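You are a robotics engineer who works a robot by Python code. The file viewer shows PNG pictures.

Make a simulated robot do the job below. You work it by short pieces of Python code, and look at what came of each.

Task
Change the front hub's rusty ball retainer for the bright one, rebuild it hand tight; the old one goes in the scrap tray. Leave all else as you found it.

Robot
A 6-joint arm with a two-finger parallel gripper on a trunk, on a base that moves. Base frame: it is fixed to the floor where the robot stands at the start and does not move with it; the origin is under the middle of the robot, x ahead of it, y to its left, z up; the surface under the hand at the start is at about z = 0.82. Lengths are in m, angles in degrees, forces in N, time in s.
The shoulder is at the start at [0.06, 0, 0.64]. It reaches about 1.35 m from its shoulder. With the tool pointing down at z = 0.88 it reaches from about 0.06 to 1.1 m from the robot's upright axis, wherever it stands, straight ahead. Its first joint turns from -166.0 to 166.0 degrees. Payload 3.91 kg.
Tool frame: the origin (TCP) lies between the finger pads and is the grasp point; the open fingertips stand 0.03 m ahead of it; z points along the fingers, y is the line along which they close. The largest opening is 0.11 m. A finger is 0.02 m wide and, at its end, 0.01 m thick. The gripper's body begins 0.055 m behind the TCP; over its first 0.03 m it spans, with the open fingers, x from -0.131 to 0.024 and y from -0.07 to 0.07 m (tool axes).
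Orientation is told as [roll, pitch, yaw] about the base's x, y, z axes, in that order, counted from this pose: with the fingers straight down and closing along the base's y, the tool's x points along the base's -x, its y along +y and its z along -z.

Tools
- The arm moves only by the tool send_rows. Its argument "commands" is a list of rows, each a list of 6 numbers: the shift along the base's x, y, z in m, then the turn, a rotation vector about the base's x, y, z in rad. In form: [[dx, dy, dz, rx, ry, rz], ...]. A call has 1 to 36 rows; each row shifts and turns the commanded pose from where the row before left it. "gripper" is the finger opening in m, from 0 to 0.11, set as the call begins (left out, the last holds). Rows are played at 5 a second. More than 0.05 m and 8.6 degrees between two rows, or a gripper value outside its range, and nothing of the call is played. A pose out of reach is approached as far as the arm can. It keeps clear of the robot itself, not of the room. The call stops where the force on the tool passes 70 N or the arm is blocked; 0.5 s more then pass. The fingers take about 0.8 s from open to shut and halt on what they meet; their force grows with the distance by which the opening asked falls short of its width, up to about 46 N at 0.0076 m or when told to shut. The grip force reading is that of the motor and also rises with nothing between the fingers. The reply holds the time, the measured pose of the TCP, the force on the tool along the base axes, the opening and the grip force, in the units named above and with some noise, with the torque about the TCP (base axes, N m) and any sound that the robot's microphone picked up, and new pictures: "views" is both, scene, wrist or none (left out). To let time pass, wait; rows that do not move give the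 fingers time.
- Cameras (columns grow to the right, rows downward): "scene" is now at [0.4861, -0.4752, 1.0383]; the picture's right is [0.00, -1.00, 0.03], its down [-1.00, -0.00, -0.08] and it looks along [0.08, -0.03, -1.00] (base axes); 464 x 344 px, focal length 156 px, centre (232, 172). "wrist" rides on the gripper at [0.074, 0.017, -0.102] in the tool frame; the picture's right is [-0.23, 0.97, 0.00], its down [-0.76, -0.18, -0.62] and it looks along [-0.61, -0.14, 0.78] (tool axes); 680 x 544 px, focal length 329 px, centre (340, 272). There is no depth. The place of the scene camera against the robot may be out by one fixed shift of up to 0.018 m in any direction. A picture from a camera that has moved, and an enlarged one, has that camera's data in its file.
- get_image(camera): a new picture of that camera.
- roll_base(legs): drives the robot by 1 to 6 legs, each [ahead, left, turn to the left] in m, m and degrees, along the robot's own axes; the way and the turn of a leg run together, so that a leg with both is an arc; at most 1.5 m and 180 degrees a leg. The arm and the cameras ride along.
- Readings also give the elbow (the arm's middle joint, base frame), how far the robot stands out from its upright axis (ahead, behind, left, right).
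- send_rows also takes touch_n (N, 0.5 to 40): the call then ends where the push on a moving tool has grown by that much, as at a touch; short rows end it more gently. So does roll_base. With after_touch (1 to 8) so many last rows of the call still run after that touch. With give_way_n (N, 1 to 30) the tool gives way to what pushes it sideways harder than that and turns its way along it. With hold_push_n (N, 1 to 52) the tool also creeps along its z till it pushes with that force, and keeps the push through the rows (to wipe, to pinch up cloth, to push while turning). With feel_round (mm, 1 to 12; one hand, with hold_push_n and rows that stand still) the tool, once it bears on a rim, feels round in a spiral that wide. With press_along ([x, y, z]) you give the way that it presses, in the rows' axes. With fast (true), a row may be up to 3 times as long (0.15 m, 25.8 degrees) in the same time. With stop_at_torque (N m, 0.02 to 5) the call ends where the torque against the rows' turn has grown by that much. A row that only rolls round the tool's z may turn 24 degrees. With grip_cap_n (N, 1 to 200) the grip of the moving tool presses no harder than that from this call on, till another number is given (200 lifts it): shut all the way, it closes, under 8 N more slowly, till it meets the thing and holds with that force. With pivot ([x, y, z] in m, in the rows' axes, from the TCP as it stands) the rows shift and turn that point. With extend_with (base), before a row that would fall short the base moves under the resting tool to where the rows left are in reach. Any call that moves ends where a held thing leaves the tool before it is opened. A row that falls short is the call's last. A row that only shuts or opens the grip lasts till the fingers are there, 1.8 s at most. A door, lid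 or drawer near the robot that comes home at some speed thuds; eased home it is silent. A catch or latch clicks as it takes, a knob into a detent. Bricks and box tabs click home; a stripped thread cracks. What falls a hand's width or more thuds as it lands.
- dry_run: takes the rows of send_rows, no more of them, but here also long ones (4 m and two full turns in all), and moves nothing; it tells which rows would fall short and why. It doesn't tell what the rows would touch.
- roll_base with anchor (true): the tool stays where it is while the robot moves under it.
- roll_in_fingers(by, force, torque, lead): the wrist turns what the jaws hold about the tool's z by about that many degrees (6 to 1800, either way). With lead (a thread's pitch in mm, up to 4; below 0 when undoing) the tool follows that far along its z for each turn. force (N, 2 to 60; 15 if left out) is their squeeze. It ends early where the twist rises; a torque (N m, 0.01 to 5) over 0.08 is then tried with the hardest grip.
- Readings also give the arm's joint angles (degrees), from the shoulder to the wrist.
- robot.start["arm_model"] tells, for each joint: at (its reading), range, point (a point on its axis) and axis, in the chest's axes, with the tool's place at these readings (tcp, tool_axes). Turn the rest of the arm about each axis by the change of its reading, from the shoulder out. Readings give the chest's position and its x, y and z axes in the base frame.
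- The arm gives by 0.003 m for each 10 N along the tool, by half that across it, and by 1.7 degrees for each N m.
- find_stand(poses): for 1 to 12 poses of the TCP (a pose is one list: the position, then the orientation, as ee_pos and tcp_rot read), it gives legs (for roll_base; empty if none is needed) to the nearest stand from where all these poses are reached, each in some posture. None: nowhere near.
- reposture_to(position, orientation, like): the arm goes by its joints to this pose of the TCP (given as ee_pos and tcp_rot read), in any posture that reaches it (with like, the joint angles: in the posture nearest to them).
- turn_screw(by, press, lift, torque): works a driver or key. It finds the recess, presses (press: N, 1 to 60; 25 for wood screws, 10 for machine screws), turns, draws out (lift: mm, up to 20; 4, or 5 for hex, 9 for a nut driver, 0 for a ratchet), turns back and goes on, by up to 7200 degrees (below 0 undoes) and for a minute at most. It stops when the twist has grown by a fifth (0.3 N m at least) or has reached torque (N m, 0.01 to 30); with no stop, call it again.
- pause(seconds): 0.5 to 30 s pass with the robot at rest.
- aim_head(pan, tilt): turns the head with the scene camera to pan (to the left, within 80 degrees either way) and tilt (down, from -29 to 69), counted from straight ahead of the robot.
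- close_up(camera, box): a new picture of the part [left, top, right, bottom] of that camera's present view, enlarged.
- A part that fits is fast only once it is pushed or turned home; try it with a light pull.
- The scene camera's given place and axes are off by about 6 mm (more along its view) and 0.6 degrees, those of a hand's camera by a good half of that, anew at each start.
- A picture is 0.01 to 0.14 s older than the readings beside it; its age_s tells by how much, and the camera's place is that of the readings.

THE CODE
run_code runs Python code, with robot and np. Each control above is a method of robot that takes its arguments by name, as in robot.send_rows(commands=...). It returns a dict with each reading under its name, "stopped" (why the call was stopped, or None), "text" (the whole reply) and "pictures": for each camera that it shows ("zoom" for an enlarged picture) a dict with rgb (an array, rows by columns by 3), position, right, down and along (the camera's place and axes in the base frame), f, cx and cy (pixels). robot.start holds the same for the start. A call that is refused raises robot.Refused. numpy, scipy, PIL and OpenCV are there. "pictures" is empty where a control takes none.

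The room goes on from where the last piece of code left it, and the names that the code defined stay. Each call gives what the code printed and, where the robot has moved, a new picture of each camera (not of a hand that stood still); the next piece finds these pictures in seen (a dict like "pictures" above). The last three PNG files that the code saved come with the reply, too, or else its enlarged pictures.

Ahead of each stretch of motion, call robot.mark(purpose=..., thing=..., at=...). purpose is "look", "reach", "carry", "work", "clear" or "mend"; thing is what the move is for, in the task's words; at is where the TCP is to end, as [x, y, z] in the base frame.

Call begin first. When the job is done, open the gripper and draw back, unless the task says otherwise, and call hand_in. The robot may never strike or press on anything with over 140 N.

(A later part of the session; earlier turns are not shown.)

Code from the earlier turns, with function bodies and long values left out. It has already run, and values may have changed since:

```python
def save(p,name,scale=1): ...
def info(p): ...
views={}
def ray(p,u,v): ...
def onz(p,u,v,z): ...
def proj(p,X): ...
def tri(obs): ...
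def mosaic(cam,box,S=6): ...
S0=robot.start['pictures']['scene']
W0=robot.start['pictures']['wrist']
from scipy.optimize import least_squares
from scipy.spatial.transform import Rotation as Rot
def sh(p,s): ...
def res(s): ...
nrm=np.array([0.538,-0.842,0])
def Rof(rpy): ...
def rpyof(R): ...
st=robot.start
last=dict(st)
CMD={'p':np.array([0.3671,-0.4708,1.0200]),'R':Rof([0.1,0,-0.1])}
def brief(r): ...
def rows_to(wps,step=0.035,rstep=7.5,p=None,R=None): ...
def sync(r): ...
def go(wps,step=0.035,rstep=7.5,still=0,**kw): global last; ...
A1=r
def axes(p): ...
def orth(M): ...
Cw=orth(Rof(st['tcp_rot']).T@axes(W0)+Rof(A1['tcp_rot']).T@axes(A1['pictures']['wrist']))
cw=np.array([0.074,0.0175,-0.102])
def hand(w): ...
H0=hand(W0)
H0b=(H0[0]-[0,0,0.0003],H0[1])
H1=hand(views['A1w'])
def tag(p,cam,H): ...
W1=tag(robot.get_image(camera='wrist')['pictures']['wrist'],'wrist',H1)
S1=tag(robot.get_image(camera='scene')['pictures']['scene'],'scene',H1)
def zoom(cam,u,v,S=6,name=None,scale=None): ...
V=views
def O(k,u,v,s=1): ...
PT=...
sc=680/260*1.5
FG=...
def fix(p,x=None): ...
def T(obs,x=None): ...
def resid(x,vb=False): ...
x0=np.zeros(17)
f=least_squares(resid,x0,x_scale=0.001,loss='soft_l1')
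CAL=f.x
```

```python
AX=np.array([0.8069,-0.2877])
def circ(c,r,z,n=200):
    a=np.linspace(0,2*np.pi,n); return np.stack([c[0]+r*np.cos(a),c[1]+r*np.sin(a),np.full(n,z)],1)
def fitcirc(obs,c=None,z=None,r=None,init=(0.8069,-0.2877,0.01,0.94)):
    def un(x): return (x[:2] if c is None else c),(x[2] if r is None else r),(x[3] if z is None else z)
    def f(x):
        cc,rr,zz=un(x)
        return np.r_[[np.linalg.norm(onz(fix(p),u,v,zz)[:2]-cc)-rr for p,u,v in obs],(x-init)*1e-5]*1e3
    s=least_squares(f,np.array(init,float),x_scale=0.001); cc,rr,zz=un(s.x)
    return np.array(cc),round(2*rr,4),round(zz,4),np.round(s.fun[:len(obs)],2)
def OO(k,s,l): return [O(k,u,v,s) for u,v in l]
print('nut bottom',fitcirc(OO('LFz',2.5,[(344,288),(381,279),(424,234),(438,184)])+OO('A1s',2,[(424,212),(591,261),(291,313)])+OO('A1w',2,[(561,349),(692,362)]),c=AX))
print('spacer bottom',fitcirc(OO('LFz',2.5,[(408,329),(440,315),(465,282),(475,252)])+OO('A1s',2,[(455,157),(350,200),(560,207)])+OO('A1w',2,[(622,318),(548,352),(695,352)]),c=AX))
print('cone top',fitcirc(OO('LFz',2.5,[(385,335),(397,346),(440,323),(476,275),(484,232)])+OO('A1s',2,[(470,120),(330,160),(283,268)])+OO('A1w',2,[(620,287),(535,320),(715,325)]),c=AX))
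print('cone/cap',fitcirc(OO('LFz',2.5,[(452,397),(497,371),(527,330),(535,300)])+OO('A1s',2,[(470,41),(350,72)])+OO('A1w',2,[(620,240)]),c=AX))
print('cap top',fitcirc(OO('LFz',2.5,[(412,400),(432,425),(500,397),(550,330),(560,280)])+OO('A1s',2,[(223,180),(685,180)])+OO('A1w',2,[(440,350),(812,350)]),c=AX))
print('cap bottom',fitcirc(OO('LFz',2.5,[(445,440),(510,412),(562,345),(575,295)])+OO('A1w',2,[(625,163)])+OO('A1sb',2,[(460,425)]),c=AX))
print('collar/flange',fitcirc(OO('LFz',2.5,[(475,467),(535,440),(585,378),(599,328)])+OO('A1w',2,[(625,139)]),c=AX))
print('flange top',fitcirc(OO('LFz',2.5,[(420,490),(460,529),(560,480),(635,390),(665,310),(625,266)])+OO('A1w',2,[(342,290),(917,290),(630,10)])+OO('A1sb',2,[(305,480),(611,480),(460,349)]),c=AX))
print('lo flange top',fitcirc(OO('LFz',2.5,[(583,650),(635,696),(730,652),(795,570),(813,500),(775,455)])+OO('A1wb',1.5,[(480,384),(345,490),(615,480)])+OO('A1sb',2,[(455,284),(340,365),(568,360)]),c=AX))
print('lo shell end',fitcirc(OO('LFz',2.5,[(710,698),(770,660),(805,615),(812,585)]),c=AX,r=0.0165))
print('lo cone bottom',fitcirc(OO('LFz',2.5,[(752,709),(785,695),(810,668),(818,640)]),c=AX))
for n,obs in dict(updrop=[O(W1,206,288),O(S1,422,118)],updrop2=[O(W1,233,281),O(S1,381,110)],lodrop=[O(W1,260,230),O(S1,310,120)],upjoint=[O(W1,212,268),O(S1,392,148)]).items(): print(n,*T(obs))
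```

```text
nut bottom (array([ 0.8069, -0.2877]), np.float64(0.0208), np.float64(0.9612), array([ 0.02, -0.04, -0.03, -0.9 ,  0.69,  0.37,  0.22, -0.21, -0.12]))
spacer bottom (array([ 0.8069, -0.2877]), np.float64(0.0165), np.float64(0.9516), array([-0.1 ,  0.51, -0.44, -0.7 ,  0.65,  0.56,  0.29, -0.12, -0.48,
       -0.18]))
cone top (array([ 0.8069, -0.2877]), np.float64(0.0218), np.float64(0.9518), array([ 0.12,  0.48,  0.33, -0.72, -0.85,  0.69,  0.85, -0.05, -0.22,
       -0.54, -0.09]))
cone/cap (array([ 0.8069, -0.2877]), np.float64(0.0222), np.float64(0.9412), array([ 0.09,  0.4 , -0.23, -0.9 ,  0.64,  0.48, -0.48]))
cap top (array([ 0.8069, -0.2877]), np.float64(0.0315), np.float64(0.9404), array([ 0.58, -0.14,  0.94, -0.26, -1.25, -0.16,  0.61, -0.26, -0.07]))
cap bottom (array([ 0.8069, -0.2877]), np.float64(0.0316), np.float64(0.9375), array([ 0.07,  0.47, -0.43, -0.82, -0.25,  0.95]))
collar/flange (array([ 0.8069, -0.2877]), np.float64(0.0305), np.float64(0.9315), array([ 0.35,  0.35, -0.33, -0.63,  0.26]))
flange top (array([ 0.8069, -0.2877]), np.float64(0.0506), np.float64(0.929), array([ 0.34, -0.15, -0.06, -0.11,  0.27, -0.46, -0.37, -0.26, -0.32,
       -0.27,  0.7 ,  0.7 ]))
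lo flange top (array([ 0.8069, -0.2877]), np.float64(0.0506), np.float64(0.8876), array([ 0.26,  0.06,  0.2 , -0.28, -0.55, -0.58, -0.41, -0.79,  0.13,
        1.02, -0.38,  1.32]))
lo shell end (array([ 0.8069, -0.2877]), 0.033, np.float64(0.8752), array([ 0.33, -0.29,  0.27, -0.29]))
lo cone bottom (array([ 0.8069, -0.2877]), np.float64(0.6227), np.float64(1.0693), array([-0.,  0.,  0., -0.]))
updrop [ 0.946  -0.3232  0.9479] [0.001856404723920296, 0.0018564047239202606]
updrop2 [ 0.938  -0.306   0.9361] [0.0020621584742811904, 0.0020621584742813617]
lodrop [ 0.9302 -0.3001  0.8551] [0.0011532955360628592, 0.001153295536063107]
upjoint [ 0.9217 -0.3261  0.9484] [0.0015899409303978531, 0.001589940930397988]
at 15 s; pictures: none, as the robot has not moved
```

```python
def fix(p,x=None):
    x=CAL if x is None else x
    A=orth(axes(p)); R=p['H'][1]; q=dict(p)
    if p['cam']=='wrist':
        q['position']=p['position']+R@x[0:3]; A=A@Rot.from_rotvec(x[3:6]).as_matrix(); q['f']=p['f']*(1+x[20]); q['k']=x[22]
    else:
        q['position']=p['position']+R@x[6:9]+A@x[9:12]+x[24:27]; A=Rot.from_rotvec(R@x[17:20]).as_matrix()@A@Rot.from_rotvec(x[12:15]).as_matrix(); q['f']=p['f']*(1+x[21]); q['k']=x[23]
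    q['right'],q['down'],q['along']=A.T; return q
def ray(p,u,v):
    a=(u-p['cx'])/p['f']; b=(v-p['cy'])/p['f']; k=1+p.get('k',0)*(a*a+b*b)
    d=np.array(p['along'])+np.array(p['right'])*a*k+np.array(p['down'])*b*k
    return np.array(p['position']),d/np.linalg.norm(d)
for name,sig in dict(rot=[.01]*3+[1e-5]*7,foc=[1e-5]*3+[.02]*2+[1e-5]*5,dist=[1e-5]*5+[.05]*2+[1e-5]*3,base=[1e-5]*7+[.01]*3,all=[.01]*3+[.02]*2+[.05]*2+[.01]*3).items():
    sig=np.array(sig)
    f=least_squares(lambda x:np.r_[resid(x),x[17:]/sig],np.r_[CAL[:17],np.zeros(10)],x_scale=0.001,loss='soft_l1',max_nfev=30)
    print(name,round(f.cost,1),f.x,T(PT['axtop'],f.x)[0]); globals()['CAL_'+name]=f.x
CAL=np.r_[CAL[:17],np.zeros(10)]
```

```text
rot 22.1 [-0.0002  0.0008 -0.0024  0.0053  0.005  -0.0063  0.0069 -0.006   0.0054
  0.0007 -0.0022  0.0043 -0.0028  0.0064  0.0042  0.0097  0.0009  0.001
  0.0031  0.0144  0.     -0.      0.      0.     -0.     -0.     -0.    ] [ 0.8061 -0.2881  0.9749]
foc 39.8 [ 0.0015  0.0014 -0.0025 -0.0042  0.0035 -0.0068  0.0015 -0.0061  0.0052
 -0.0003  0.0018  0.0051  0.0003  0.0156  0.0182  0.0098  0.001   0.
  0.      0.      0.0039 -0.0107  0.      0.     -0.     -0.     -0.    ] [ 0.8068 -0.2878  0.9745]
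dist 37.4 [ 0.0009  0.0014 -0.0018 -0.0037  0.003  -0.0068  0.0023 -0.0051  0.0051
  0.0007  0.0017  0.0059  0.0045  0.0161  0.0176  0.0097  0.0009  0.
  0.      0.      0.     -0.     -0.0101  0.022  -0.     -0.     -0.    ] [ 0.8069 -0.2877  0.9741]
base 14.4 [ 0.0003  0.0006 -0.001  -0.0018  0.0066 -0.006   0.0009 -0.0013  0.0042
 -0.      0.001   0.0038  0.0029  0.0053  0.0111  0.0097  0.0006  0.
  0.      0.     -0.      0.      0.     -0.     -0.0002 -0.0068 -0.0029] [ 0.8061 -0.2879  0.9756]
all 13.7 [-0.0001  0.0006 -0.0004 -0.0018  0.0064 -0.0058  0.0015 -0.0019  0.0042
 -0.0002  0.0007  0.004   0.0014  0.0048  0.0099  0.0096  0.0005  0.0005
 -0.0005  0.0019  0.0004 -0.0036  0.0199 -0.0011 -0.0002 -0.0064 -0.0029] [ 0.806  -0.2879  0.9759]
at 15 s; pictures: none, as the robot has not moved
```

```python
CAL=CAL_base; SIG=np.array([1e-5]*7+[.01]*3)
AX=T(PT['axtop'])[0][:2]
for n in ('n116','n56','n-4','n-64','n-124','n176','b1','b3','b1lo'): X,e=T(PT[n]); print(n,X,np.round(np.degrees(np.arctan2(X[1]-AX[1],X[0]-AX[0])),1),np.round(np.array(e)*1e3,2))
def heights():
    print('nut bottom',fitcirc(OO('LFz',2.5,[(344,288),(381,279),(424,234),(438,184)])+OO('A1s',2,[(424,212),(591,261),(291,313)])+OO('A1w',2,[(561,349),(692,362)]),c=AX)[1:])
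    print('spacer bottom',fitcirc(OO('LFz',2.5,[(408,329),(440,315),(465,282),(475,252)])+OO('A1s',2,[(455,157),(350,200),(560,207)])+OO('A1w',2,[(622,318),(548,352),(695,352)]),c=AX)[1:])
    print('cone/cap',fitcirc(OO('LFz',2.5,[(452,397),(497,371),(527,330),(535,300)])+OO('A1s',2,[(470,41),(350,72)])+OO('A1w',2,[(620,240)]),c=AX)[1:])
    print('cap bottom',fitcirc(OO('LFz',2.5,[(445,440),(510,412),(562,345),(575,295)])+OO('A1w',2,[(625,163)])+OO('A1sb',2,[(460,425)]),c=AX)[1:])
    print('flange top',fitcirc(OO('LFz',2.5,[(420,490),(460,529),(560,480),(635,390),(665,310),(625,266)])+OO('A1w',2,[(342,290),(917,290),(630,10)])+OO('A1sb',2,[(305,480),(611,480),(460,349)])))
    print('lo flange top',fitcirc(OO('LFz',2.5,[(583,650),(635,696),(730,652),(795,570),(813,500),(775,455)])+OO('A1wb',1.5,[(480,384),(345,490),(615,480)])+OO('A1sb',2,[(455,284),(340,365),(568,360)])))
heights()
def Hnow(): return hand(robot.get_image(camera='wrist')['pictures']['wrist'])
def after(r):
    global last
    last=r; p,R=Hnow(); CMD['p']=p; CMD['R']=R
    brief(r); print('   H',p,np.round(rpyof(R),2)); return r
def go(wps,step=0.035,rstep=7.5,still=0,**kw):
    rows,p,R=rows_to(wps,step,rstep); rows+=[[0.]*6]*still
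    return after(robot.send_rows(commands=rows,**kw))
CMD['p'],CMD['R']=Hnow()
robot.mark(purpose='reach',thing="front hub's locknut",at=[AX[0],AX[1],0.994])
r=robot.aim_head(pan=0,tilt=25)
r=go([([AX[0],AX[1],1.022],[0,0,56],0.015),([AX[0],AX[1],0.994],[0,0,56],0.01)],gripper=0.028)
V['N1w']=zoom('wrist',340,205,6,'a.png',1.5); V['N1s']=zoom('scene',215,250,2,'b.png',2)
```

```text
n116 [ 0.8017 -0.2789  0.9705] 115.4 [0.19 0.14 0.17]
n56 [ 0.8115 -0.2797  0.9702] 56.6 [0.03 0.03]
n-4 [ 0.8158 -0.2886  0.9701] -3.9 [0.02 0.02]
n-64 [ 0.8102 -0.2966  0.9703] -64.5 [0.17 0.12 0.2 ]
n-124 [ 0.8004 -0.2958  0.9702] -125.7 [0.19 0.21 0.39]
n176 [ 0.7962 -0.2874  0.9696] 177.3 [0.44 0.36 0.62]
b1 [ 0.7312 -0.2693  0.8479] 166.0 [0.59 0.33 0.7 ]
b3 [ 0.8814 -0.3057  0.8482] -13.3 [0.45 0.29 0.2 ]
b1lo [ 0.7306 -0.2699  0.8229] 166.6 [0.43 0.43]
nut bottom (np.float64(0.0201), np.float64(0.9627), array([ 0.28, -0.05,  0.06, -0.54,  0.2 , -0.07,  0.16, -0.07,  0.03]))
spacer bottom (np.float64(0.0157), np.float64(0.9531), array([ 0.02,  0.45, -0.44, -0.41,  0.13,  0.46, -0.16,  0.09, -0.24,
        0.1 ]))
cone/cap (np.float64(0.0208), np.float64(0.9426), array([ 0.23,  0.27, -0.25, -0.58,  0.08,  0.34, -0.09]))
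cap bottom (np.float64(0.0303), np.float64(0.939), array([ 0.28,  0.38, -0.42, -0.47,  0.04,  0.19]))
flange top (array([ 0.8058, -0.288 ]), np.float64(0.0498), np.float64(0.9308), array([ 0.8 , -0.16,  0.18,  0.2 ,  0.51,  0.13, -0.3 , -0.16, -0.48,
       -0.25, -0.19, -0.29]))
lo flange top (array([ 0.8058, -0.2876]), np.float64(0.0498), np.float64(0.8899), array([ 0.43, -0.17,  0.37,  0.15, -0.02,  0.25, -0.24, -0.43,  0.09,
       -0.26, -0.33,  0.16]))
clock: 17.8 | ee_pos: [0.8059, -0.2895, 0.9948] | tcp_rot: [0.0, 0.1, 56.0] | contact_force: [-0.2, 0.1, 0.0] | moment: [-0.02, 0.02, -0.01] | finger_gap: 0.0277 | gripper_force: 0.0 | joint angles: [21.3, 20.0, 0.0, 72.5, -0.1, 87.3, -77.2] | joints allow a turn about the tool's z of: [250.0, -90.0] | head pan, tilt: [0.1, 25.0] | stopped: None
   H [ 0.8063 -0.2891  0.9948] [-0.01 -0.01 55.89]
at 18 s; pictures: scene, wrist, a.png, b.png
```

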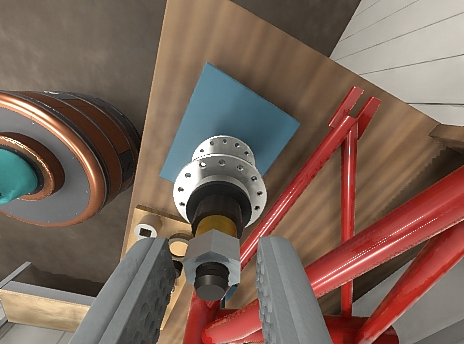

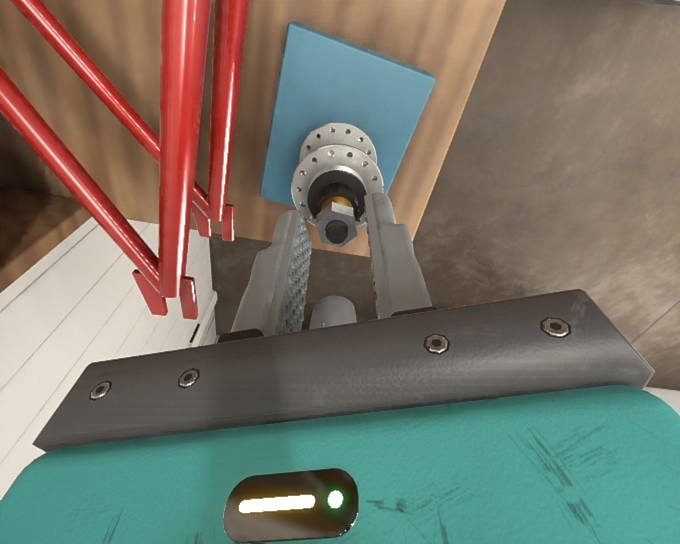

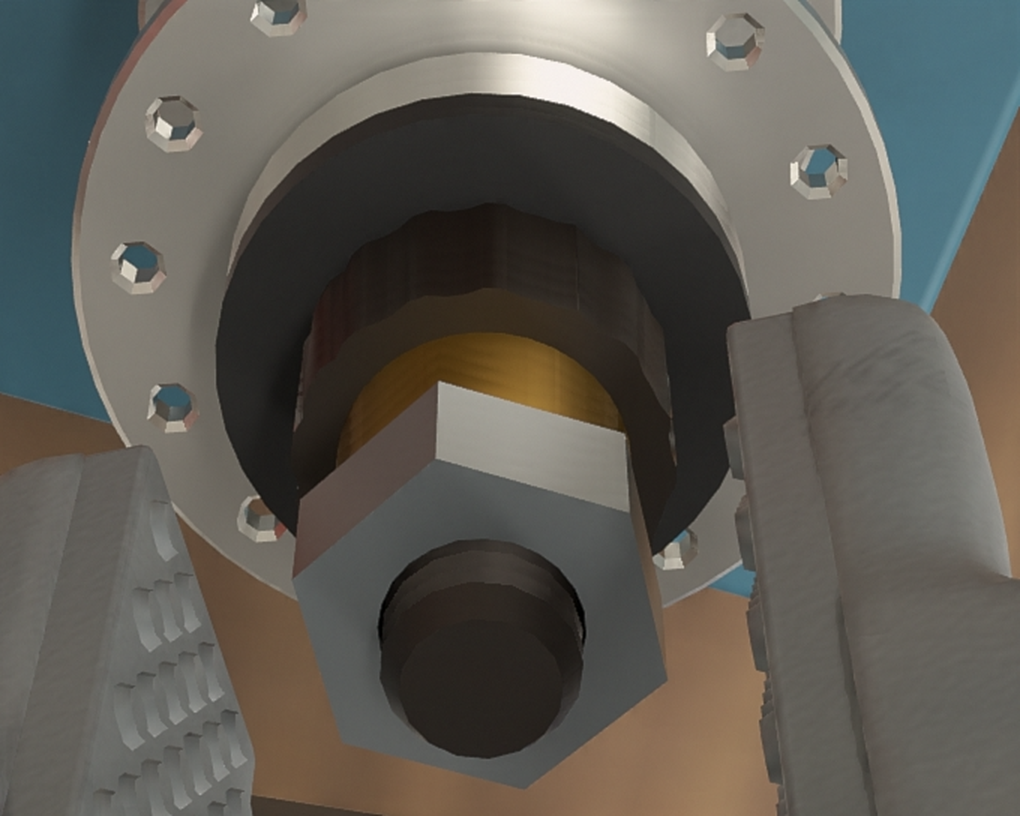

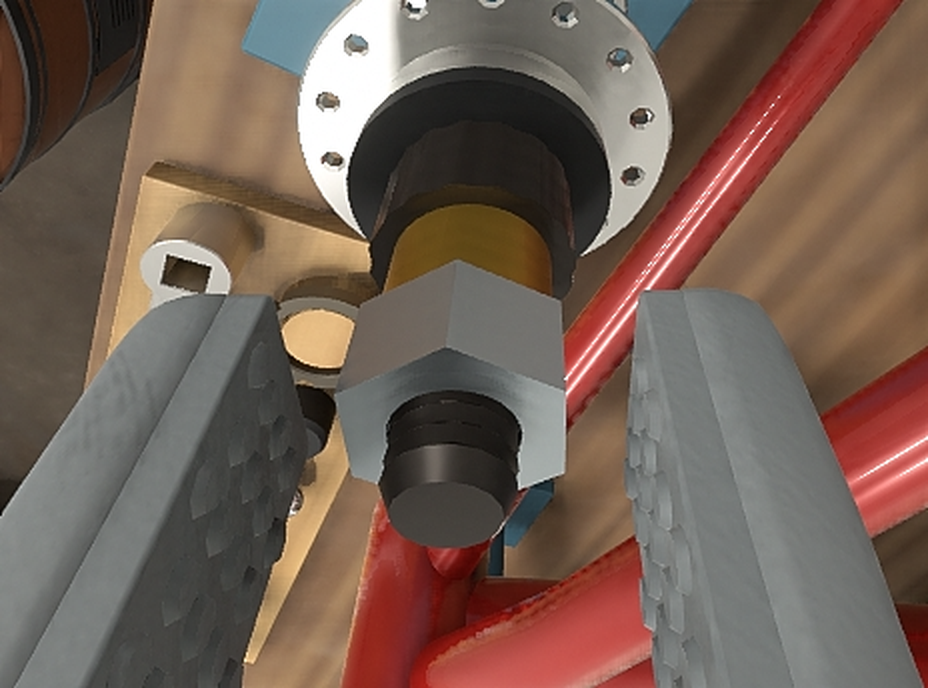

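```python
V['N1t']=zoom('scene',212,278,6,'a.png',2)
PT['n116']+=[O('N1w',667,680,1.5),O('N1s',335,394,2)]
PT['n56']+=[O('N1w',526,789,1.5),O('N1s',448,347,2)]
PT['n-4']+=[O('N1w',341,741,1.5),O('N1s',565,391,2)]
PT['n-64']+=[O('N1w',293,578,1.5),O('N1s',565,474,2)]
PT['n-124']+=[O('N1w',437,460,1.5)]
PT['n176']+=[O('N1w',629,512,1.5),O('N1s',352,476,2)]
PT['axtop']+=[O('N1w',481,688,1.5),O('N1s',446,514,2)]
FG+=[(O('N1w',149,444,1.5),1,-0.01385),(O('N1w',726,324,1.5),1,0.01385),(O('N1w',254,757,1.5),-1,-0.01385),(O('N1s',274,295,2),-1,0.01385),(O('N1s',639,291,2),-1,-0.01385)]
f=least_squares(lambda x:np.r_[resid(x),x[17:]/SIG],CAL,x_scale=0.001,loss='soft_l1',max_nfev=30); print(f.cost,f.x); CAL=f.x
resid(CAL,True)
Hp,HR=V['N1w']['H']
print()
for n in ('n116','n56','n-4','n-64','n176','axtop'):
    X,e=T(PT[n][-2:]); print(n,X,HR.T@(X-Hp),e)
```

```text
30.538206827374307 [ 0.0008  0.0019 -0.0007 -0.0072  0.0005 -0.0099  0.0007 -0.0016  0.0041
  0.0002  0.0011  0.0051  0.0039  0.0087  0.0117  0.0097  0.0007  0.
 -0.      0.     -0.     -0.      0.      0.      0.0002 -0.0063 -0.0013]
n116 [ 0.8024 -0.2792  0.9706] [0.45 0.1  0.4  0.27 0.16]
n56 [ 0.8122 -0.2799  0.9704] [0.38 0.07 0.22 0.11]
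n-4 [ 0.8164 -0.2888  0.9704] [0.35 0.11 0.33 0.08]
n-64 [ 0.8109 -0.2969  0.9705] [0.45 0.12 0.18 0.22 0.13]
n-124 [ 0.8011 -0.2961  0.9705] [0.3  0.19 0.28 0.32]
n176 [ 0.7968 -0.2876  0.9701] [0.5  0.19 0.94 0.44 0.29]
axtop [ 0.8066 -0.2882  0.9759] [0.43 0.05 0.43 0.18 0.13]
b1 [ 0.7324 -0.2698  0.8481] [0.5  0.37 0.63]
b2 [ 0.7756 -0.3585  0.8494] [0.18 0.18]
b3 [ 0.8828 -0.3063  0.8483] [0.5  0.37 0.15]
b4 [ 0.8389 -0.2173  0.8488] [0.06 0.05 0.05]
b1lo [ 0.732  -0.2704  0.823 ] [0.59 0.59]
b2lo [ 0.7751 -0.3583  0.8228] [0.06 0.06]
benchc [ 0.8552 -0.1461  0.8186] [1.88 0.71 1.2 ]
ret [ 0.5754 -0.4334  0.8397] [0.47 0.66 0.31 0.16]
nut [ 0.5336 -0.4605  0.8364] [0.4  0.6  0.5  0.6  0.43]
washer [ 0.5003 -0.4179  0.8373] [0.27 1.08 0.75 0.12 0.51]
corner [ 0.3763 -0.4657  0.8273] [0.37 0.23 0.51]
corner2 [ 0.436  -0.5586  0.8267] [0.76 0.36 0.7 ]
crank [ 0.548  -0.3875  0.8467] [0.46 1.46 0.6  0.27 0.41]
race [ 0.4866 -0.4897  0.8471] [0.3  0.54 0.37]
f 0.21 f 0.36 f 0.16 f 0.11 f 0.15 f 0.04 f 0.22 f 0.5 f 0.5 f 0.07 f 0.16 f 0.07 f 0.29 f 0.3 
n116 [ 0.8025 -0.2792  0.9704] [-0.0061  0.0087  0.0244] [0.00014739938890146603, 0.0001473993889015343]
n56 [ 0.8123 -0.2799  0.9705] [-0.011   0.0002  0.0243] [3.168853075630624e-05, 3.1688530756430057e-05]
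n-4 [ 0.8166 -0.2888  0.9705] [-0.006  -0.0083  0.0244] [0.00019919854494616554, 0.00019919854494608225]
n-64 [ 0.811  -0.297   0.9706] [ 0.0038 -0.0083  0.0243] [4.499866634059932e-05, 4.499866634047617e-05]
n176 [ 0.797  -0.2874  0.9705] [0.0038 0.0087 0.0243] [0.00015037382600541072, 0.00015037382600536361]
axtop [ 0.8067 -0.2881  0.9759] [-0.0011  0.0002  0.019 ] [0.00013325676309110216, 0.0001332567630912115]
at 18 s; pictures: a.png
```

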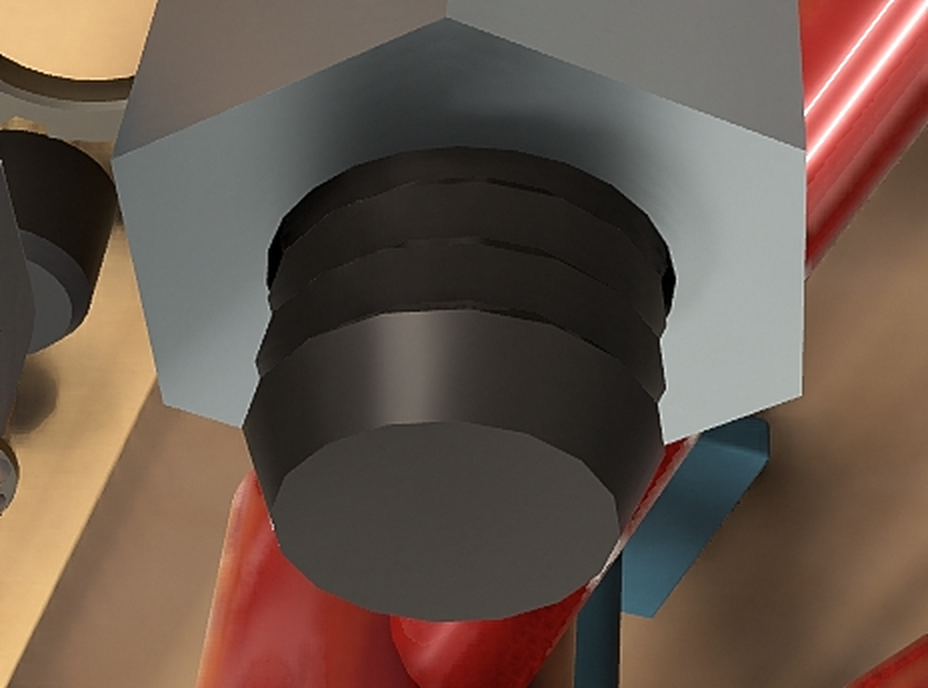

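```python
AX=np.array([0.8067,-0.2881])
def oncyl(o_,r,c=None):
    c=AX if c is None else c
    p,u,v=o_; o,d=ray(fix(p),u,v); a=d[:2]@d[:2]; b=2*d[:2]@(o[:2]-c); cc=(o[:2]-c)@(o[:2]-c)-r*r
    return o+d*(-b-np.sqrt(max(b*b-4*a*cc,0)))/(2*a)
def sil(o_,c=None):
    c=AX if c is None else c
    p,u,v=o_; o,d=ray(fix(p),u,v); t=-(d[:2]@(o[:2]-c))/(d[:2]@d[:2]); X=o+t*d; return round(np.linalg.norm(X[:2]-c),4),round(X[2],4)
print(sil(O('N1t',244,430,2)),sil(O('N1t',664,445,2)))
print([oncyl(O('N1t',465,v,2),0.0045)[2] for v in (178,240,307)])
print('nut bottom',oncyl(O('N1s',458,259,2),0.0098),oncyl(O('N1w',439,381,1.5),0.0098))
print('spacer',sil(O('N1s',393,260,2)),sil(O('N1s',550,270,2)),oncyl(O('N1s',470,204,2),0.0075),oncyl(O('N1w',480,332,1.5),0.0075))
print('cone',sil(O('N1s',371,250,2)),sil(O('N1s',577,250,2)),oncyl(O('N1s',475,120,2),0.0103),oncyl(O('N1w',490,204,1.5),0.0103))
heights()
```

```text
(np.float64(0.0051), np.float64(0.9745)) (np.float64(0.0049), np.float64(0.9743))
[np.float64(0.9707128779864309), np.float64(0.9722543705163673), np.float64(0.9738144557253183)]
nut bottom [ 0.8121 -0.2799  0.9621] [ 0.8014 -0.2963  0.9625]
spacer (np.float64(0.008), np.float64(0.9546)) (np.float64(0.0079), np.float64(0.9543)) [ 0.811  -0.2819  0.9527] [ 0.8016 -0.2936  0.9529]
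cone (np.float64(0.0103), np.float64(0.9544)) (np.float64(0.0108), np.float64(0.9524)) [ 0.8124 -0.2795  0.942 ] [ 0.7992 -0.2952  0.9431]
nut bottom (np.float64(0.0202), np.float64(0.963), array([-0.12, -0.2 ,  0.11, -0.34,  0.17, -0.01,  0.01,  0.04,  0.33]))
spacer bottom (np.float64(0.0159), np.float64(0.9535), array([-0.35,  0.37, -0.32, -0.22,  0.12,  0.3 , -0.09,  0.23, -0.3 ,
        0.26]))
cone/cap (np.float64(0.021), np.float64(0.943), array([-0.1 ,  0.21, -0.12, -0.36,  0.13,  0.24,  0.01]))
cap bottom (np.float64(0.0305), np.float64(0.9394), array([-0.11,  0.29, -0.3 , -0.25,  0.14,  0.23]))
flange top (array([ 0.8066, -0.2883]), np.float64(0.0499), np.float64(0.9312), array([ 0.54, -0.26,  0.12,  0.15,  0.54,  0.21, -0.5 ,  0.05, -0.3 ,
       -0.22, -0.17, -0.15]))
lo flange top (array([ 0.8068, -0.288 ]), np.float64(0.0498), np.float64(0.8902), array([ 0.25, -0.21,  0.33,  0.11, -0.  ,  0.31, -0.17, -0.49,  0.18,
       -0.2 , -0.24,  0.14]))
at 18 s; pictures: none, as the robot has not moved
```

```python
r=go([([AX[0],AX[1],0.9935],[0,0,56])])
robot.mark(purpose='work',thing="front hub's locknut",at=[AX[0],AX[1],1.007])
r=after(robot.roll_in_fingers(by=-360,force=25,torque=1.2,lead=-1.5))
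V['N2w']=zoom('wrist',340,205,6,'a.png',1.5); V['N2s']=zoom('scene',215,250,2,'b.png',2)
```

```text
clock: 18.4 | ee_pos: [0.8054, -0.2896, 0.9925] | tcp_rot: [0.0, 0.1, 56.0] | contact_force: [0.0, -0.5, -0.3] | moment: [-0.03, -0.03, -0.01] | finger_gap: 0.0277 | gripper_force: 0.1 | joint angles: [21.2, 20.0, 0.0, 72.7, -0.1, 87.1, -77.1] | joints allow a turn about the tool's z of: [250.0, -90.0] | head pan, tilt: [0.1, 25.0] | stopped: None
   H [ 0.8069 -0.289   0.9932] [ 0.    0.22 55.99]
clock: 37.7 | ee_pos: [0.8067, -0.2876, 0.9928] | tcp_rot: [-0.1, -0.3, 56.3] | contact_force: [-0.6, 0.6, -0.1] | mean force: [-0.42, 0.21, 0.13] | moment: [0.01, 0.0, -0.03] | finger_gap: 0.0265 | gripper_force: 0.0 | joint angles: [21.3, 20.0, 0.0, 72.7, 0.3, 86.9, -77.6] | head pan, tilt: [0.1, 25.0] | fingers rolled: -360.0 | strokes: 3 | stopped: None
   H [ 0.8074 -0.2885  0.992 ] [-0.05 -0.33 56.33]
at 38 s; pictures: scene, wrist, a.png, b.png
```

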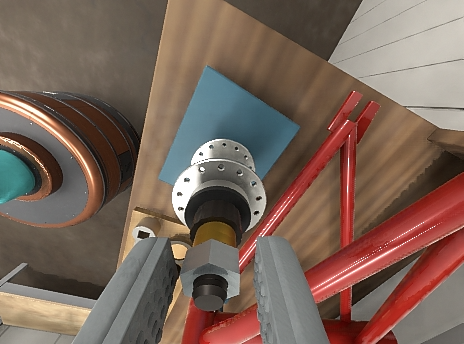

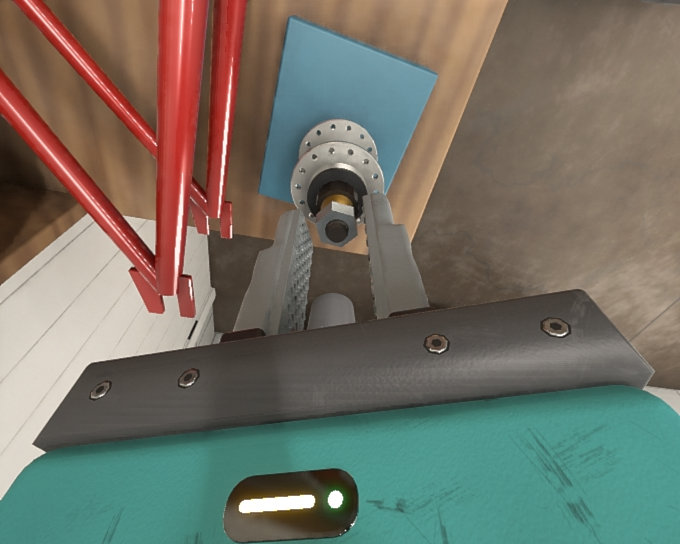

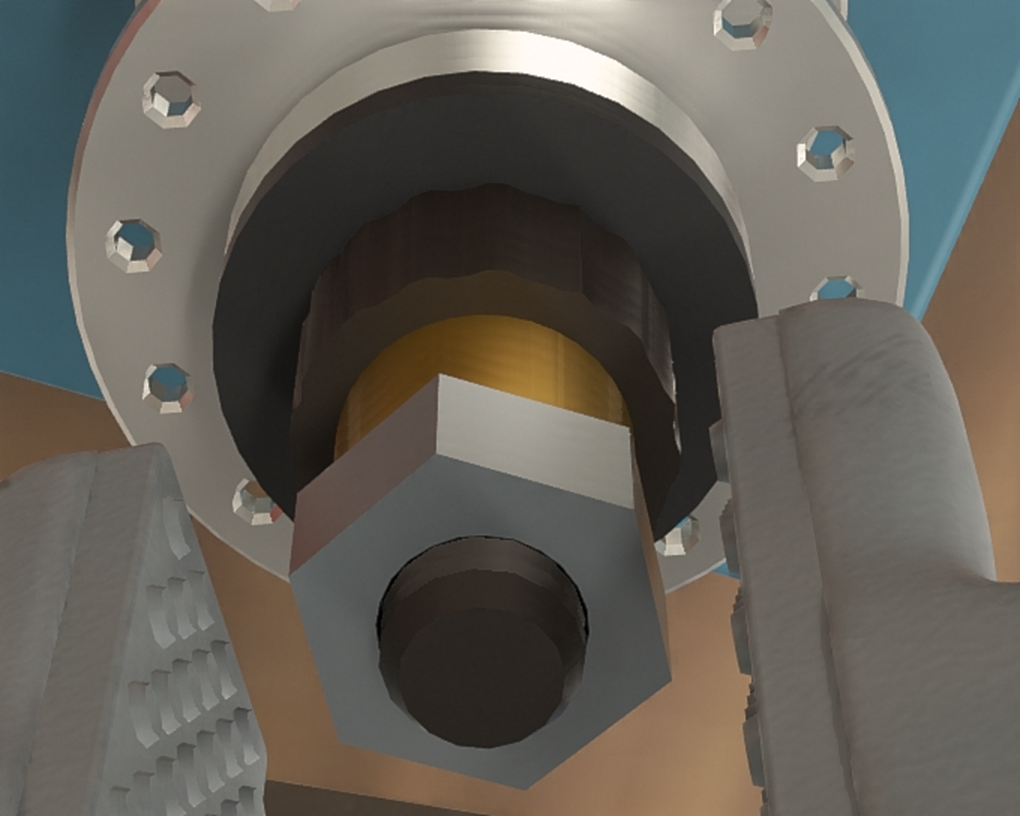

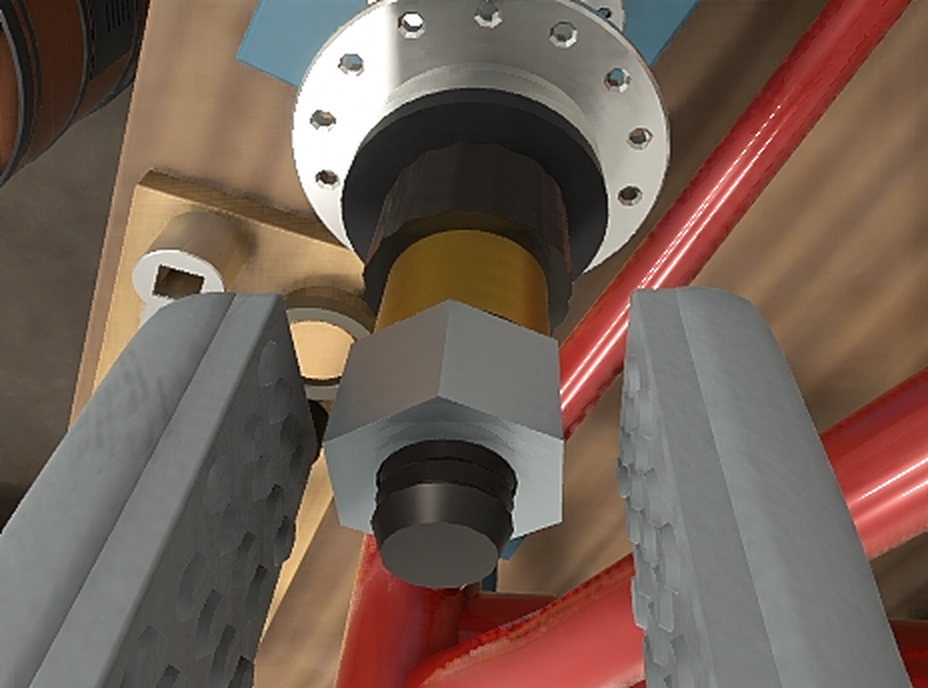

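```python
def inhand(obs):
    X,e=T(obs); Hp,HR=obs[0][0]['H']; return X,HR.T@(X-Hp),round(e[0]*1e3,2)
print('axtop',inhand([O('N2w',481,678,1.5),O('N2s',441,554,2)]))
print('n116',inhand([O('N2w',672,680,1.5),O('N2s',324,443,2)]))
print('n-64',inhand([O('N2w',289,575,1.5),O('N2s',562,521,2)]))
print('n56',inhand([O('N2w',526,790,1.5),O('N2s',440,396,2)]))
print([Hnow()[0] for i in range(4)])
print(robot.get_image(camera='wrist').keys())
```

```text
axtop (array([ 0.8062, -0.2888,  0.9755]), array([0.001 , 0.0008, 0.0165]), 0.17)
n116 (array([ 0.8019, -0.2798,  0.971 ]), array([-0.0041,  0.0093,  0.021 ]), 0.27)
n-64 (array([ 0.8106, -0.2976,  0.9711]), array([ 0.0059, -0.0077,  0.0209]), 0.02)
n56 (array([ 0.8118, -0.2805,  0.971 ]), array([-0.0089,  0.0008,  0.0211]), 0.15)
[array([ 0.8074, -0.2885,  0.992 ]), array([ 0.8074, -0.2885,  0.992 ]), array([ 0.8074, -0.2885,  0.992 ]), array([ 0.8074, -0.2885,  0.992 ])]
dict_keys(['stopped', 'text', 'taken', 'pictures'])
at 38 s; pictures: none, as the robot has not moved
```

```python
def nudge(d,rpy=None,**kw):
    return go([(CMD['p']+CMD['R']@np.array(d),rpy)],**kw)
r=nudge([0.0008,0.0006,-0.0015])
r=after(robot.roll_in_fingers(by=-1080,force=15,torque=1.2,lead=-1.0))
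V['N3w']=zoom('wrist',340,215,6,'a.png',1.5); V['N3s']=zoom('scene',215,250,2,'b.png',2)
```

```text
clock: 38.3 | ee_pos: [0.8041, -0.2897, 0.9946] | tcp_rot: [-0.1, -0.3, 56.3] | contact_force: [-0.3, -0.2, 0.4] | moment: [-0.01, -0.03, 0.03] | finger_gap: 0.0265 | gripper_force: 0.1 | joint angles: [21.4, 19.8, 0.0, 72.7, 0.3, 87.0, -77.7] | joints allow a turn about the tool's z of: [250.0, -90.0] | head pan, tilt: [0.1, 25.0] | stopped: None
   H [ 0.8058 -0.2893  0.9947] [-0.15 -0.22 56.34]
clock: 93.0 | ee_pos: [0.8066, -0.2895, 0.9977] | tcp_rot: [-0.2, -1.5, 57.9] | contact_force: [0.7, -0.1, -0.5] | mean force: [-0.27, 0.37, -1.3] | moment: [0.0, -0.01, -0.01] | finger_gap: 0.0264 | gripper_force: 0.0 | joint angles: [21.6, 19.8, 0.0, 72.3, 1.4, 87.1, -79.6] | head pan, tilt: [0.1, 25.0] | fingers rolled: -1080.0 | strokes: 7 | stopped: None
   H [ 0.8063 -0.2901  0.9983] [-0.23 -1.38 58.06]
at 93 s; pictures: scene, wrist, a.png, b.png
```

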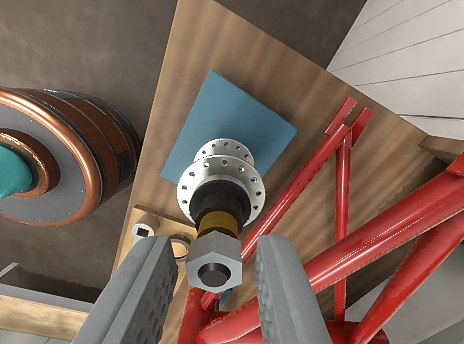

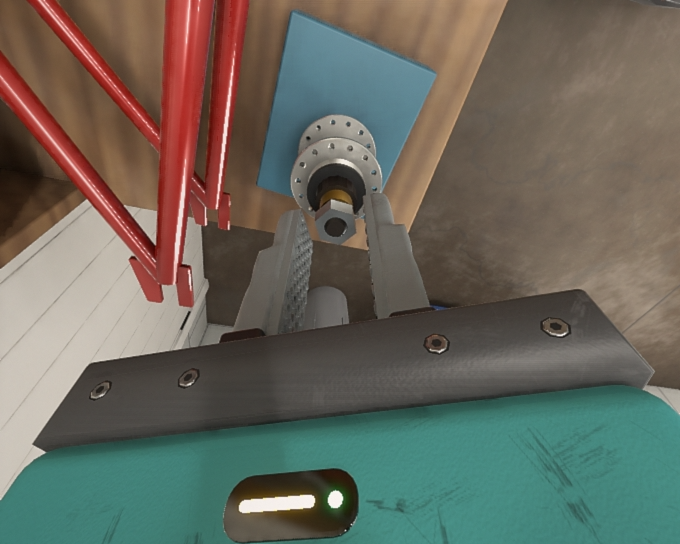

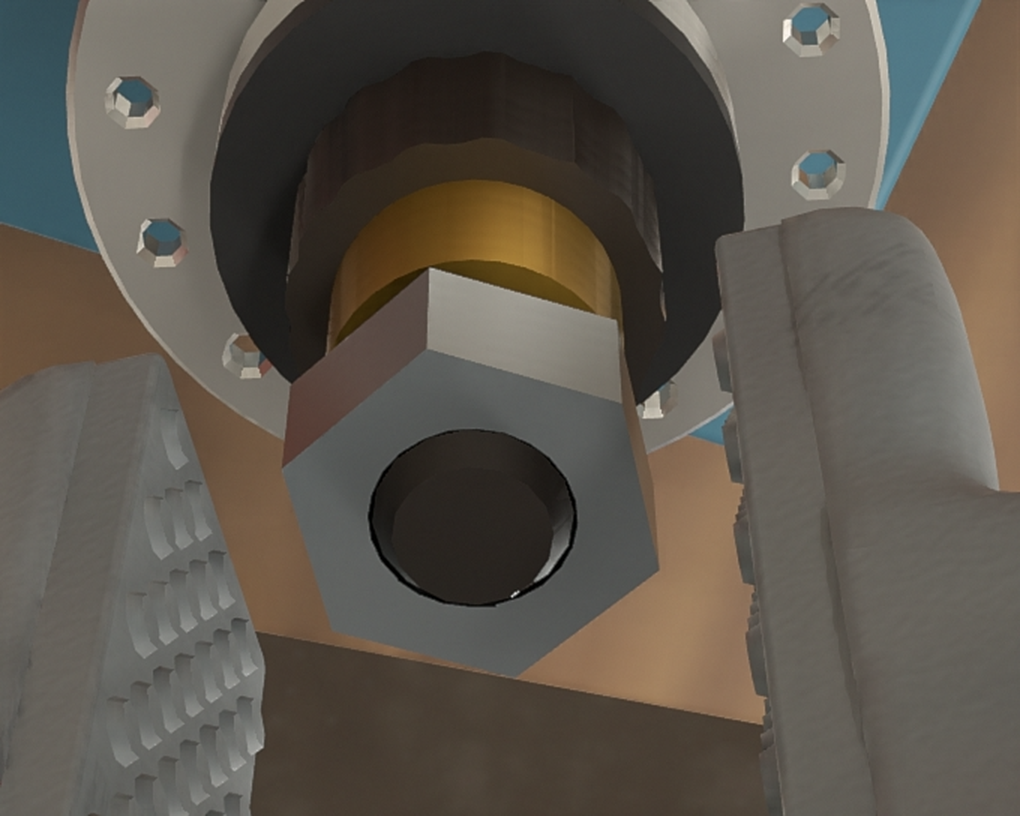

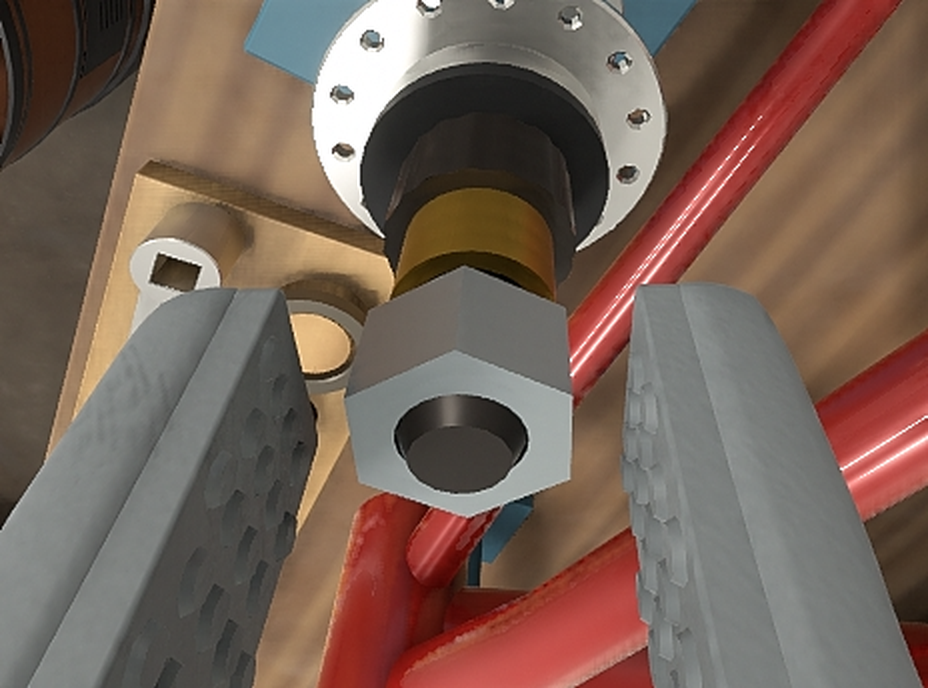

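```python
a=inhand([O('N3w',473,534,1.5),O('N3s',460,460,2)]); print('axtop',a)
print('n116',inhand([O('N3w',659,570,1.5),O('N3s',345,398,2)]))
print('n-64',inhand([O('N3w',283,469,1.5),O('N3s',571,479,2)]))
r=go([([a[0][0],a[0][1],CMD['p'][2]-0.0008],[0,0,57])])
r=after(robot.roll_in_fingers(by=-1800,force=15,torque=1.2,lead=-1.0))
V['N4w']=zoom('wrist',340,215,6,'a.png',1); V['N4s']=zoom('scene',215,250,2,'b.png',1.5)
```

```text
axtop (array([ 0.8064, -0.2894,  0.9751]), array([-0.    ,  0.0004,  0.0232]), 0.52)
n116 (array([ 0.8019, -0.2805,  0.9736]), array([-0.0052,  0.009 ,  0.0248]), 0.63)
n-64 (array([ 0.8111, -0.2982,  0.9738]), array([ 0.0049, -0.0082,  0.0244]), 0.34)
clock: 93.6 | ee_pos: [0.8058, -0.2893, 0.9974] | tcp_rot: [-0.2, 0.0, 57.1] | contact_force: [0.3, -0.4, 0.6] | moment: [-0.02, 0.0, -0.02] | finger_gap: 0.0264 | gripper_force: 0.0 | joint angles: [21.2, 19.9, 0.0, 72.3, 0.0, 87.4, -78.2] | joints allow a turn about the tool's z of: [250.0, -90.0] | head pan, tilt: [0.1, 25.0] | stopped: None
   H [ 0.8074 -0.2875  0.998 ] [-0.16  0.08 56.98]
clock: 106.2 | ee_pos: [0.8072, -0.2893, 1.0032] | tcp_rot: [-0.5, -0.2, 126.7] | contact_force: [0.4, 0.3, -0.5] | moment: [0.01, 0.0, -0.02] | finger_gap: 0.0165 | gripper_force: 13.8 | joint angles: [21.3, 20.1, 0.0, 71.4, 0.4, 88.1, -148.0] | head pan, tilt: [0.1, 25.0] | fingers rolled: -250.0 | strokes: 2 | stopped: it has come off its thread and is still held | stopped: it has come off its thread and is still held
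   H [ 0.8071 -0.2883  1.0024] [ -0.28  -0.18 126.71]
at 106 s; pictures: scene, wrist, a.png, b.png
```

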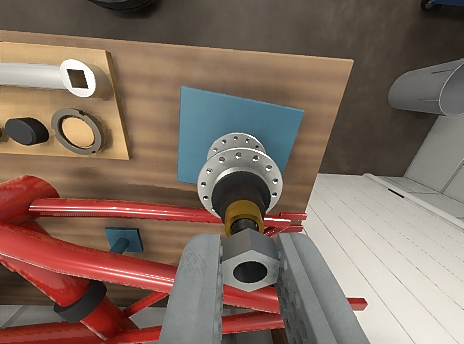

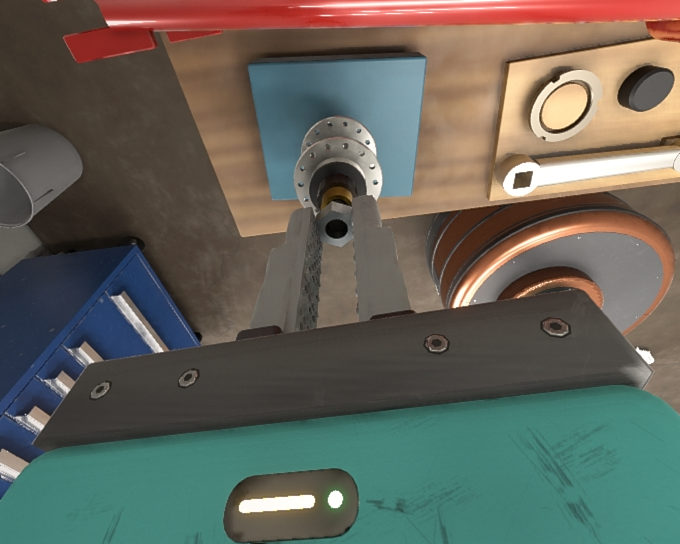

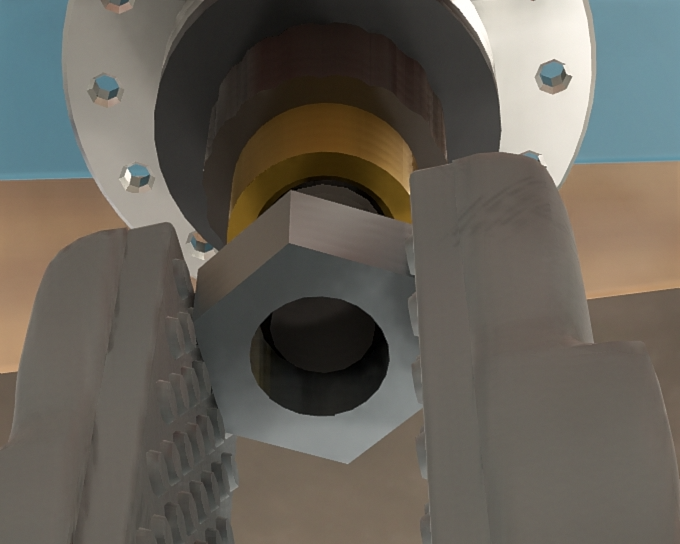

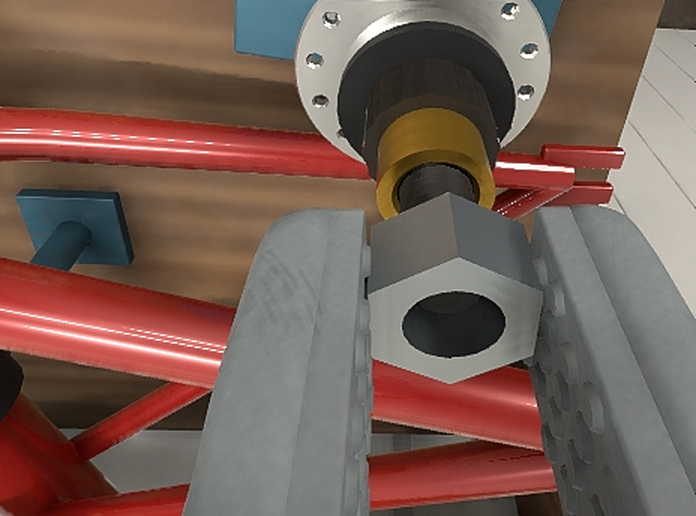

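```python
Hc=Hnow(); S4=tag(seen['scene'],'scene',Hc); W4=tag(seen['wrist'],'wrist',Hc)
print('nut in hand',inhand([O('N4w',320,356),O('N4s',454,324,1.5)]))
PT['b1']+=[O(S4,181,87),O(W4,413,194)]; PT['b2']+=[O(S4,177,182),O(W4,426.5,57)]; PT['b3']+=[O(W4,248.5,65)]; PT['b4']+=[O(S4,304,110),O(W4,272.5,200)]; PT['benchc']+=[O(S4,353.5,59),O(W4,241,237)]
for n in ('b1','b2','b3','b4','benchc'): print(n,*T(PT[n]))
uu=np.array([0.842,0.538,0])
def un(X): return np.round([X@uu,X@nrm,X[2]],3)
def lineof(a,b):
    (p,u1,v1),(_,u2,v2)=a; o,d1=ray(fix(p),u1,v1); _,d2=ray(fix(p),u2,v2); N=np.cross(d1,d2); out=[]
    for p,u,v in b:
        oo,d=ray(fix(p),u,v); out.append(oo+d*((o-oo)@N)/(d@N))
    return out
CS=lineof([O(S1,392,148),O(S1,250,335)],[O(S4,0,242),O(S4,345,301)]); print('upper stay',[un(x) for x in CS])
CL=lineof([O(S1,314,143),O(S1,245,312)],[O(S4,40,207),O(S4,285,218)]); print('lower stay',[un(x) for x in CL])
for n,o_ in dict(e1=O(S4,0,30),e2=O(S4,353.5,59),e3=O(S4,300,230),board1=O(S4,106,50),board2=O(S4,128,159)).items(): print(n,un(onz(fix(o_[0]),o_[1],o_[2],0.823 if n[0]=='e' else 0.829)))
print([un(T(PT[n])[0]) for n in ('b1','b2','b3','b4','axtop')])
print('puller top',T([O('D0',768,270,2),O(S0,345,345)]), 'base',T([O('D0',537,263,2),O(S0,262,234),O(W0,308,250)]))
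```

```text
nut in hand (array([ 0.8079, -0.2869,  0.9788]), array([-0.0005, -0.0013,  0.0236]), 1.45)
b1 [ 0.7324 -0.2694  0.8474] [0.00030637866069483863, 0.0007516184332757323, 0.0008881182539166716, 0.0022070364523041975, 0.0015108371569047805]
b2 [ 0.7763 -0.3579  0.8482] [0.000976874224127779, 0.0004789492177102839, 0.0010557022096925048, 0.0006415734615680258]
b3 [ 0.8821 -0.3061  0.8489] [0.0009060148632216029, 0.0005095781950824907, 0.0003182543415042749, 0.0011328310421241843]
b4 [ 0.8388 -0.2165  0.8486] [0.0007307859585826104, 0.0007786545025721585, 0.0007763937649137216, 0.002484696302397734, 0.0007314058768604959]
benchc [ 0.8556 -0.1453  0.8183] [0.0014359402474759247, 0.001406458049615707, 0.0016183522929886166, 0.0020518511176108372, 0.0006706586353586001]
upper stay [array([0.363, 0.728, 0.929]), array([0.654, 0.816, 0.918])]
lower stay [array([0.334, 0.737, 0.879]), array([0.611, 0.782, 0.828])]
e1 [0.306 0.583 0.823]
e2 [0.641 0.582 0.823]
e3 [0.643 0.81  0.823]
board1 [0.401 0.593 0.829]
board2 [0.399 0.7   0.829]
[array([0.472, 0.621, 0.847]), array([0.461, 0.719, 0.848]), array([0.578, 0.732, 0.849]), array([0.59 , 0.634, 0.849]), array([0.524, 0.677, 0.976])]
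puller top (array([ 0.4423, -0.5153,  0.9844]), [0.000842585959342015, 0.0008425859593419705]) base (array([ 0.4429, -0.513 ,  0.891 ]), [0.0025438592733929536, 0.0011683907788565939, 0.0013990992439442055])
at 106 s; pictures: none, as the robot has not moved
```

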